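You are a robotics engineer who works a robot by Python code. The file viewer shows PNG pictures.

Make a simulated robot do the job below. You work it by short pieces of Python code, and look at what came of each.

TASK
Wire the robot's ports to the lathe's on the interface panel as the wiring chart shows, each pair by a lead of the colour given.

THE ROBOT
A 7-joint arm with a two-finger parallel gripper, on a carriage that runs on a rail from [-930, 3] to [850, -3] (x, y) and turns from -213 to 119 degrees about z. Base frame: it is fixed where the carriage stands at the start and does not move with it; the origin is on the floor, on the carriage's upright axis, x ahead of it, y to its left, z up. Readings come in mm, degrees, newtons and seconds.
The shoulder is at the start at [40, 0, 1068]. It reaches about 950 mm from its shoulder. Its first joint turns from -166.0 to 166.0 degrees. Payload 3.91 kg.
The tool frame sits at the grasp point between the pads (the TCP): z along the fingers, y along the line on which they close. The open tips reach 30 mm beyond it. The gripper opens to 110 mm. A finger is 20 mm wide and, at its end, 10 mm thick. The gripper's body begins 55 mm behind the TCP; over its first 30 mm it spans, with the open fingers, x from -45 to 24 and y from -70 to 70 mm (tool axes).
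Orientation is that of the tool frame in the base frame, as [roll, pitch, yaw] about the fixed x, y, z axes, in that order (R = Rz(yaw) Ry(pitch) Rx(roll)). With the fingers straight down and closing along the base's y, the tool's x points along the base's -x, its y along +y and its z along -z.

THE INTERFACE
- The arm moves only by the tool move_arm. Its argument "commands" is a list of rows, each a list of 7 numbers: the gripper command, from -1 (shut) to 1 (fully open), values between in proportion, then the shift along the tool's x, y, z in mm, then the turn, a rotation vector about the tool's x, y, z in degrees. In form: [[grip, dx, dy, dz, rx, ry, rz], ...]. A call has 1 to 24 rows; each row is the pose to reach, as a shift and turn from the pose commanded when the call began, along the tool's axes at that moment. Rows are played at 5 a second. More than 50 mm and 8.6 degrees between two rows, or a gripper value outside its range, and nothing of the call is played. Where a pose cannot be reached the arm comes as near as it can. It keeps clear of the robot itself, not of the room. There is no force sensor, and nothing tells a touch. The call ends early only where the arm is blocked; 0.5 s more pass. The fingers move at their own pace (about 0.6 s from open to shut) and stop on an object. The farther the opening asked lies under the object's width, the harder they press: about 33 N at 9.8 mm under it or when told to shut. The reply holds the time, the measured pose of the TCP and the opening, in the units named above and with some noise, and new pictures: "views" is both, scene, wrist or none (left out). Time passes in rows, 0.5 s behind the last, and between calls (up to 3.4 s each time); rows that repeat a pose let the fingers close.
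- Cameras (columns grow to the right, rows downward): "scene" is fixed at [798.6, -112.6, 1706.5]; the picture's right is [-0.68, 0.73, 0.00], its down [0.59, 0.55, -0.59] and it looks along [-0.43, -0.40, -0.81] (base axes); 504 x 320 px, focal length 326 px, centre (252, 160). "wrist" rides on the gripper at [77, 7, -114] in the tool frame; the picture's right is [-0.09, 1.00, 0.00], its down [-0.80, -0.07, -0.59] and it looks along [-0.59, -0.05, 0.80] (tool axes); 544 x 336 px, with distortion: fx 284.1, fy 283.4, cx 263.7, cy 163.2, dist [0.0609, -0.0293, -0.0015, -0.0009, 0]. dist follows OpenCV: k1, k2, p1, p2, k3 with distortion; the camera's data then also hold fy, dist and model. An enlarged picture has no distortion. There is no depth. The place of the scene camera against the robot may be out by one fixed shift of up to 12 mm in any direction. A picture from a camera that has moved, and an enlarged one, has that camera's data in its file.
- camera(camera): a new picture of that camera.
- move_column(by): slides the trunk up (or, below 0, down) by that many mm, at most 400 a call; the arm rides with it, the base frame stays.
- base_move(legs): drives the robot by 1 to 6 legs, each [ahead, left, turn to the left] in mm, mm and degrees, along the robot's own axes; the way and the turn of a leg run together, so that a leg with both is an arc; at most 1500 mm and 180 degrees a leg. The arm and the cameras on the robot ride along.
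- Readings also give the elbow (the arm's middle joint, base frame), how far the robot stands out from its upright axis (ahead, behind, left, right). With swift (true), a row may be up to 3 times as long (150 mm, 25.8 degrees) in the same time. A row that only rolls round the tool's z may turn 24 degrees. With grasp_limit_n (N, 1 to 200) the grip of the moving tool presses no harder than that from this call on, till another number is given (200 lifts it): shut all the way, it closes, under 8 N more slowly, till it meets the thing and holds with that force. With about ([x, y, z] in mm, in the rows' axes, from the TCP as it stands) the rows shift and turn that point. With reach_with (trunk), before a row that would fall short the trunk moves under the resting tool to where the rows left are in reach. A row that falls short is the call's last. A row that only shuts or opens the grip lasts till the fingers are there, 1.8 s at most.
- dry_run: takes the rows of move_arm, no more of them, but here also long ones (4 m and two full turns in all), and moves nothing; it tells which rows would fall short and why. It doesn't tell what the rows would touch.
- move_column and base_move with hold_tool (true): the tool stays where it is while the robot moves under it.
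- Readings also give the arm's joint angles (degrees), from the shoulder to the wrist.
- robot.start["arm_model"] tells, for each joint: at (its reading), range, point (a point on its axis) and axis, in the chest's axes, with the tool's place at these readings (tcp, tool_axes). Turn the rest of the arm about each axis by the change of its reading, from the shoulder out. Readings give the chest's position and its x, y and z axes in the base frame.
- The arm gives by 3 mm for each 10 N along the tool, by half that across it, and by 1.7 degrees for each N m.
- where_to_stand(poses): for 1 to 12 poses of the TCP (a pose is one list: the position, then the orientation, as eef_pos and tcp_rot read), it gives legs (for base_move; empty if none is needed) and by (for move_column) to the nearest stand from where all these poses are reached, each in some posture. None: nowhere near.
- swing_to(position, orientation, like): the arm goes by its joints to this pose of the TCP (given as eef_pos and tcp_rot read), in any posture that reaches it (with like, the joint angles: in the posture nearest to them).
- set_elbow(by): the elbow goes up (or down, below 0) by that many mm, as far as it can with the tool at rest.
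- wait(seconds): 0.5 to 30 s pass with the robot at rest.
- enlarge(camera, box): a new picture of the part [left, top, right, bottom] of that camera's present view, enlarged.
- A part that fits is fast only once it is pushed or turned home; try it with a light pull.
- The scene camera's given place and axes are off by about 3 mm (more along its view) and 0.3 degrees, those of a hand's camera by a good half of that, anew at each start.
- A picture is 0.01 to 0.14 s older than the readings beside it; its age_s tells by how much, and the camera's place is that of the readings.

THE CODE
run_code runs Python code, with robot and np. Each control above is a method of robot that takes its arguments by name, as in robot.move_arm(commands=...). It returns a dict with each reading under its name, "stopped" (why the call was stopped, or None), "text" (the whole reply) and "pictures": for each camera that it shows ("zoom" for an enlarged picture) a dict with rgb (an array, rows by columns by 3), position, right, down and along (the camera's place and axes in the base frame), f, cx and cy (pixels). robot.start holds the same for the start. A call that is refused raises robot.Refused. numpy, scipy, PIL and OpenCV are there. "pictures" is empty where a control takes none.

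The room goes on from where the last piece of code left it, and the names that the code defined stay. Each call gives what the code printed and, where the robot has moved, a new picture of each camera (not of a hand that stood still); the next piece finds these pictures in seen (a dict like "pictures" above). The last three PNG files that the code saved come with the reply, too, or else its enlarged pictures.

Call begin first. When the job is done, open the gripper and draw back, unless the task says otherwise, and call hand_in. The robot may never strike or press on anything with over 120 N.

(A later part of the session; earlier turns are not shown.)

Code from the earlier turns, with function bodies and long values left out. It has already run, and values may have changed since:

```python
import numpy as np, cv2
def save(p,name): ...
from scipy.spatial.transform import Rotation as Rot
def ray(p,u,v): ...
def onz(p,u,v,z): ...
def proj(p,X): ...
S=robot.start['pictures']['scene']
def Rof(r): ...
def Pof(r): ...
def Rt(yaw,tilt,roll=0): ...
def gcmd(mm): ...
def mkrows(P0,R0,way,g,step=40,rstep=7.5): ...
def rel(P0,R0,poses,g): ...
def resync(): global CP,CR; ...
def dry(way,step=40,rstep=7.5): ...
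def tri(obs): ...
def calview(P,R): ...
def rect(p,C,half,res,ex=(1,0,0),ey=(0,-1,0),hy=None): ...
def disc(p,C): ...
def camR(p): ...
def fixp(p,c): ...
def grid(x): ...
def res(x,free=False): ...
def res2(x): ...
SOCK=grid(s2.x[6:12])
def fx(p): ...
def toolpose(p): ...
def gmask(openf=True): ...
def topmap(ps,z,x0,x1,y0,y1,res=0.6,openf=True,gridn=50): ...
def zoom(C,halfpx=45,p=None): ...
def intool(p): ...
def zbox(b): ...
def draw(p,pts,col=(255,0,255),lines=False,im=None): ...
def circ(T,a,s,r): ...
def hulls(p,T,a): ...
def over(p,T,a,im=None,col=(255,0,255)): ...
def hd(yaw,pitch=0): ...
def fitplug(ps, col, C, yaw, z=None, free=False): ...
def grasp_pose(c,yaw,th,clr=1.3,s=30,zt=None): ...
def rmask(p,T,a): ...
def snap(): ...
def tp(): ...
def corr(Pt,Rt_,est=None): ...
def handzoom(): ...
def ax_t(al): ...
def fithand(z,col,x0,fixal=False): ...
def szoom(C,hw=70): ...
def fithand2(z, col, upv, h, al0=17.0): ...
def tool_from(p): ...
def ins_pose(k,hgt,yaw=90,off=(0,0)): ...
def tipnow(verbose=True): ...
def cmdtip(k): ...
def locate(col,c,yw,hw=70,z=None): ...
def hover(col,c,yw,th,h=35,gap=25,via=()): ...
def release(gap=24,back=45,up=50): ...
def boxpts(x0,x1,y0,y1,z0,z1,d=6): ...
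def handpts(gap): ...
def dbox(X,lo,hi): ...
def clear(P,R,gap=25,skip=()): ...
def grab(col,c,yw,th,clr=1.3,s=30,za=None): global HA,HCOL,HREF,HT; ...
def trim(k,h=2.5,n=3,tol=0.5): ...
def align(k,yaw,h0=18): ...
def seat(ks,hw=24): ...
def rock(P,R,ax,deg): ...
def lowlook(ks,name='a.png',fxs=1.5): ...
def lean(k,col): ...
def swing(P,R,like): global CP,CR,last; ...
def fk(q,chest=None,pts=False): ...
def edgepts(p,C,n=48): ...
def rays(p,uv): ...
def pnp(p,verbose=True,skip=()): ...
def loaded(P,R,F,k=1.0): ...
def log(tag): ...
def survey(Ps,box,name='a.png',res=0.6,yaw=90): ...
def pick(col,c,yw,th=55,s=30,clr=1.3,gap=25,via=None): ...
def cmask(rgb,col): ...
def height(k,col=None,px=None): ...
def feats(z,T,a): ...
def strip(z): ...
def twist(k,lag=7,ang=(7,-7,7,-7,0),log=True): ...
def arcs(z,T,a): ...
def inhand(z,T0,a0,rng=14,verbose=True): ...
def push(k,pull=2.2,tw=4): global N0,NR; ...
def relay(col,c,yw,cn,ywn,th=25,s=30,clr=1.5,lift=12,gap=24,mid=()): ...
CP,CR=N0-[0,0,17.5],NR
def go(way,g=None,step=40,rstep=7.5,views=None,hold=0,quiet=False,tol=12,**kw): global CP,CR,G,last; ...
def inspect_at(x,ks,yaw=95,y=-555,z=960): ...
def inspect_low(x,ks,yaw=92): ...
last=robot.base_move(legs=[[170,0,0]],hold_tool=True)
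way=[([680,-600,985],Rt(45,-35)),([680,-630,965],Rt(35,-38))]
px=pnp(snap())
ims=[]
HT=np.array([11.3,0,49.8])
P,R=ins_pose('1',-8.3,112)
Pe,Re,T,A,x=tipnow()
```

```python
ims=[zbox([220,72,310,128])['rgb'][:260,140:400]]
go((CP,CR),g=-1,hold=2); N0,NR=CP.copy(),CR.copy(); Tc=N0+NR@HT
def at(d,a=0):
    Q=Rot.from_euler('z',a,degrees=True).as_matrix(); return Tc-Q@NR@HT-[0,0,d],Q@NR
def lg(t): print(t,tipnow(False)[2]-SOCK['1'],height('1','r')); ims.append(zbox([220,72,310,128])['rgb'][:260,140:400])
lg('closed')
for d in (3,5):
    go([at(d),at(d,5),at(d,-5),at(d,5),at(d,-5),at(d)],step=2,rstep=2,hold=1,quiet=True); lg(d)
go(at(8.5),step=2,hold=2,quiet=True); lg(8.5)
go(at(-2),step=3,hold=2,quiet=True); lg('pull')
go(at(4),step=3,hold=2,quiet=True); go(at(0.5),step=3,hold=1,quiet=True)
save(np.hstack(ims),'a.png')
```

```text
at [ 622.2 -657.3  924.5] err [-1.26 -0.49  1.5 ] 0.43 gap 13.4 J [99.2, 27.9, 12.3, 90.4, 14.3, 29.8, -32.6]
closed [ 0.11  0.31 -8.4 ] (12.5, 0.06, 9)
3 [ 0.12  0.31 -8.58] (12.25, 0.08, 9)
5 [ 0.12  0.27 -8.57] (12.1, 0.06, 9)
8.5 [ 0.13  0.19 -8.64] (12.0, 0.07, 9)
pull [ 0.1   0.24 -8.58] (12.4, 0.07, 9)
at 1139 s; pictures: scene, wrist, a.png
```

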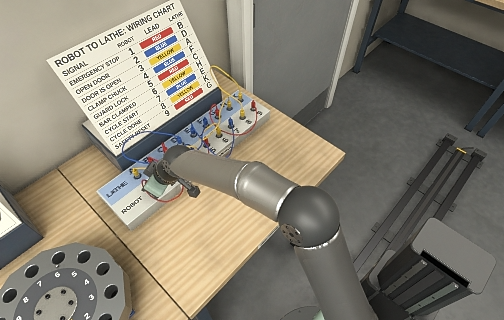

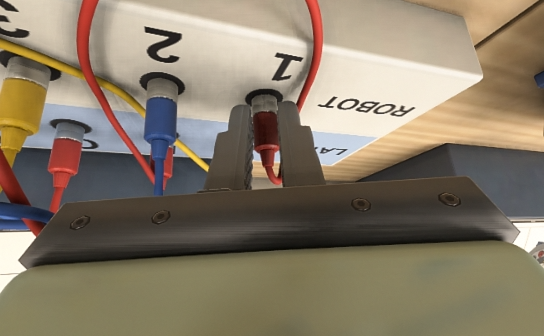

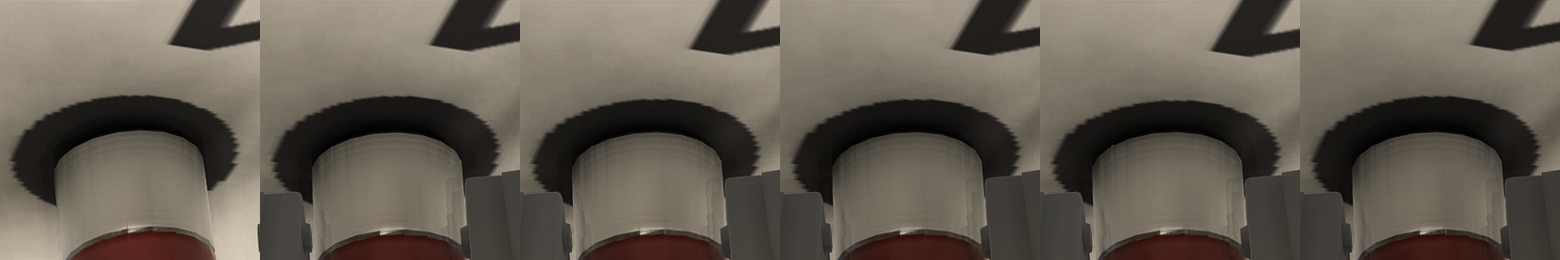

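```python
p=release(gap=23,back=45,up=60)
go([([570,-520,1060],Rt(100,-22))],hold=1,quiet=True)
go(([430,-560,1130],Rt(90,-8)),g=1,hold=2,views='both')
z=zbox([20,0,524,185]); save(cv2.resize(z['rgb'][::-1,::-1],None,fx=2,fy=2,interpolation=cv2.INTER_CUBIC),'a.png')
go(([430,-430,1130],Rt(90,0)),hold=1,quiet=True)
last=robot.base_move(legs=[[-380,0,0]]); resync(); print(last['stopped'],last['robot x, y, heading'],Pof(last),last['finger_gap'])
last=robot.wait(seconds=10)
a=szoom([530,-690,910],52)['rgb']; b=szoom([280,-690,910],52)['rgb']; save(cv2.resize(np.hstack([a,b]),None,fx=1.5,fy=1.5,interpolation=cv2.INTER_CUBIC),'b.png')
s=robot.camera(camera='scene')['pictures']['scene']; save(np.hstack([S['rgb'],s['rgb']]),'c.png')
```

```text
at [ 428.7 -559.1 1127.9] err [-1.3  0.9 -2.1] 0.26 gap 110.2 J [107.8, 26.5, 3.1, 53.0, 0.8, 92.7, -15.5]
None [165.3, 3.9, -0.2] [  53.5 -428.4 1131.2] 110.2
at 1159 s; pictures: scene, wrist, a.png, b.png, c.png
```

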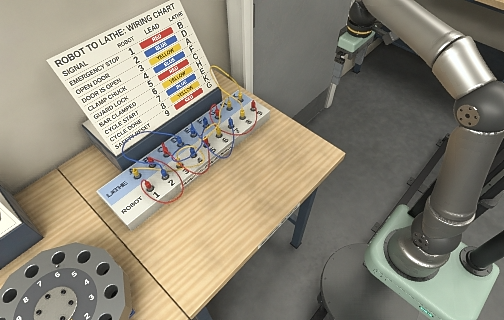

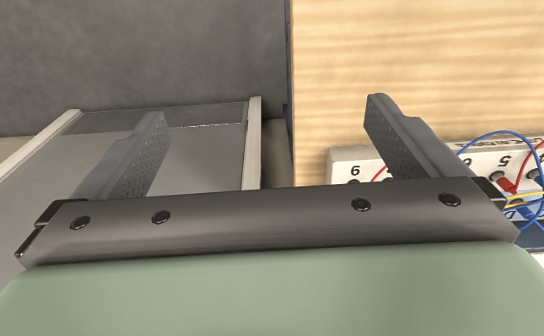

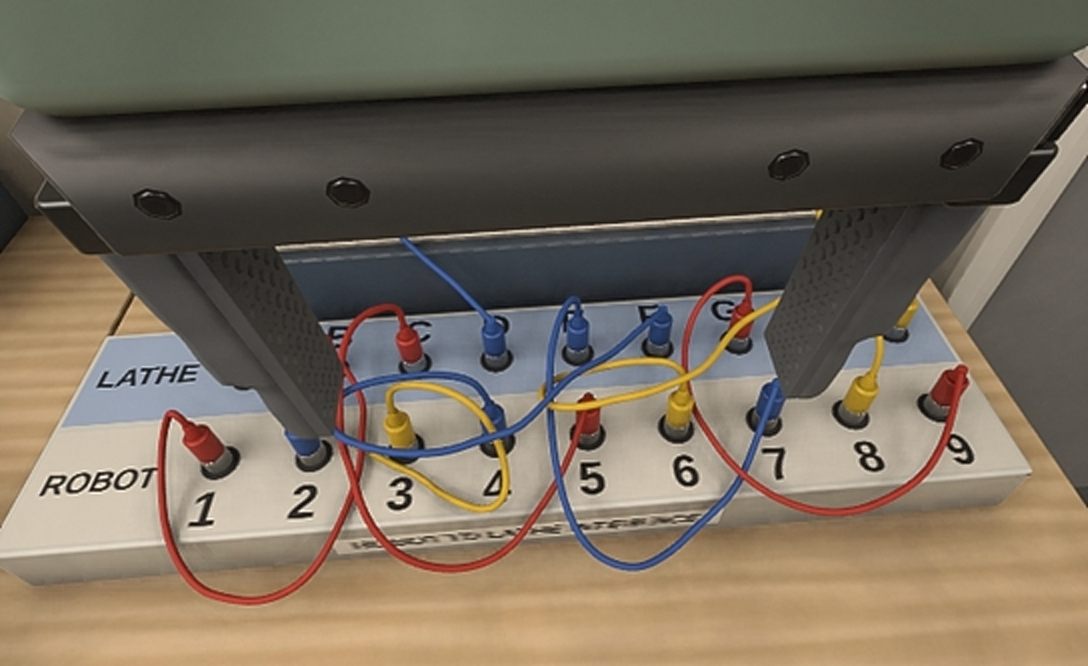

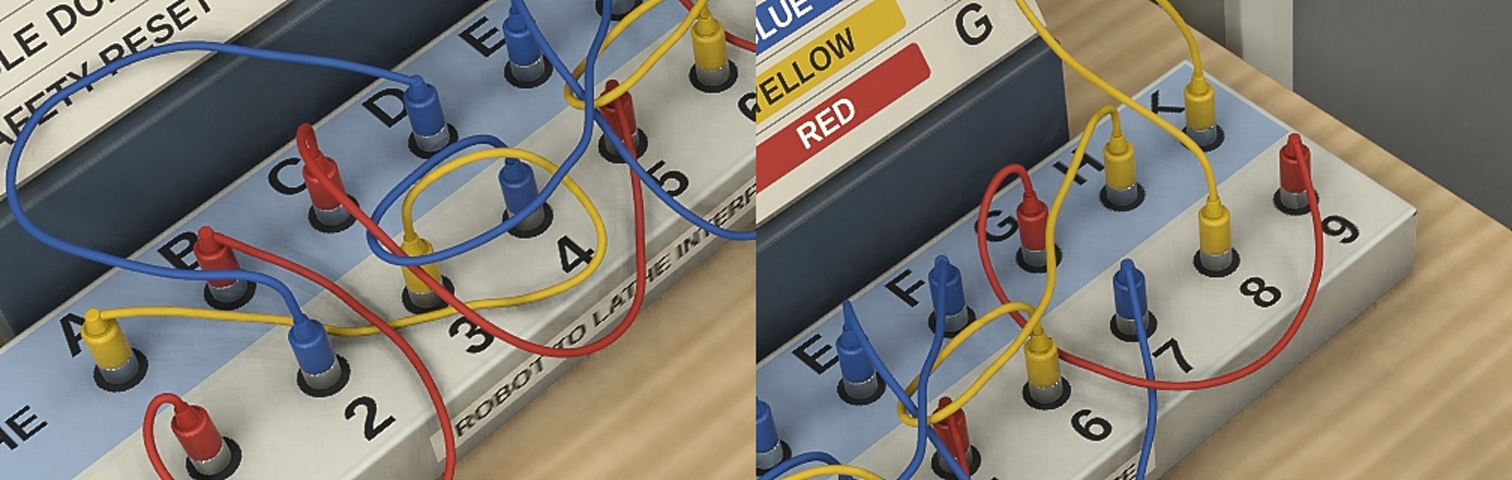

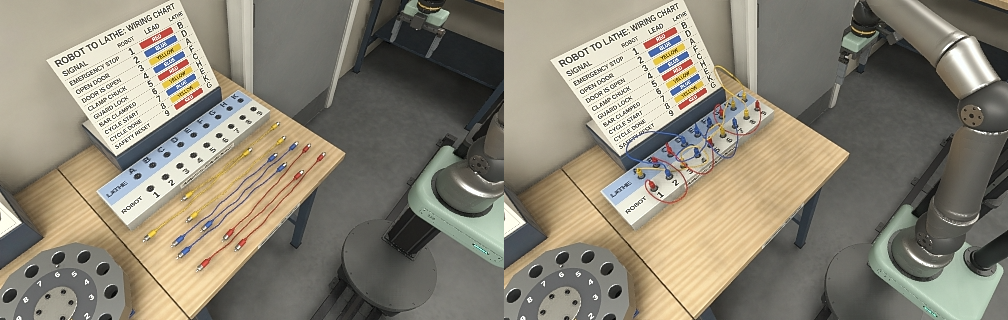

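Request:
hand_in()

```text
Handed in.
```

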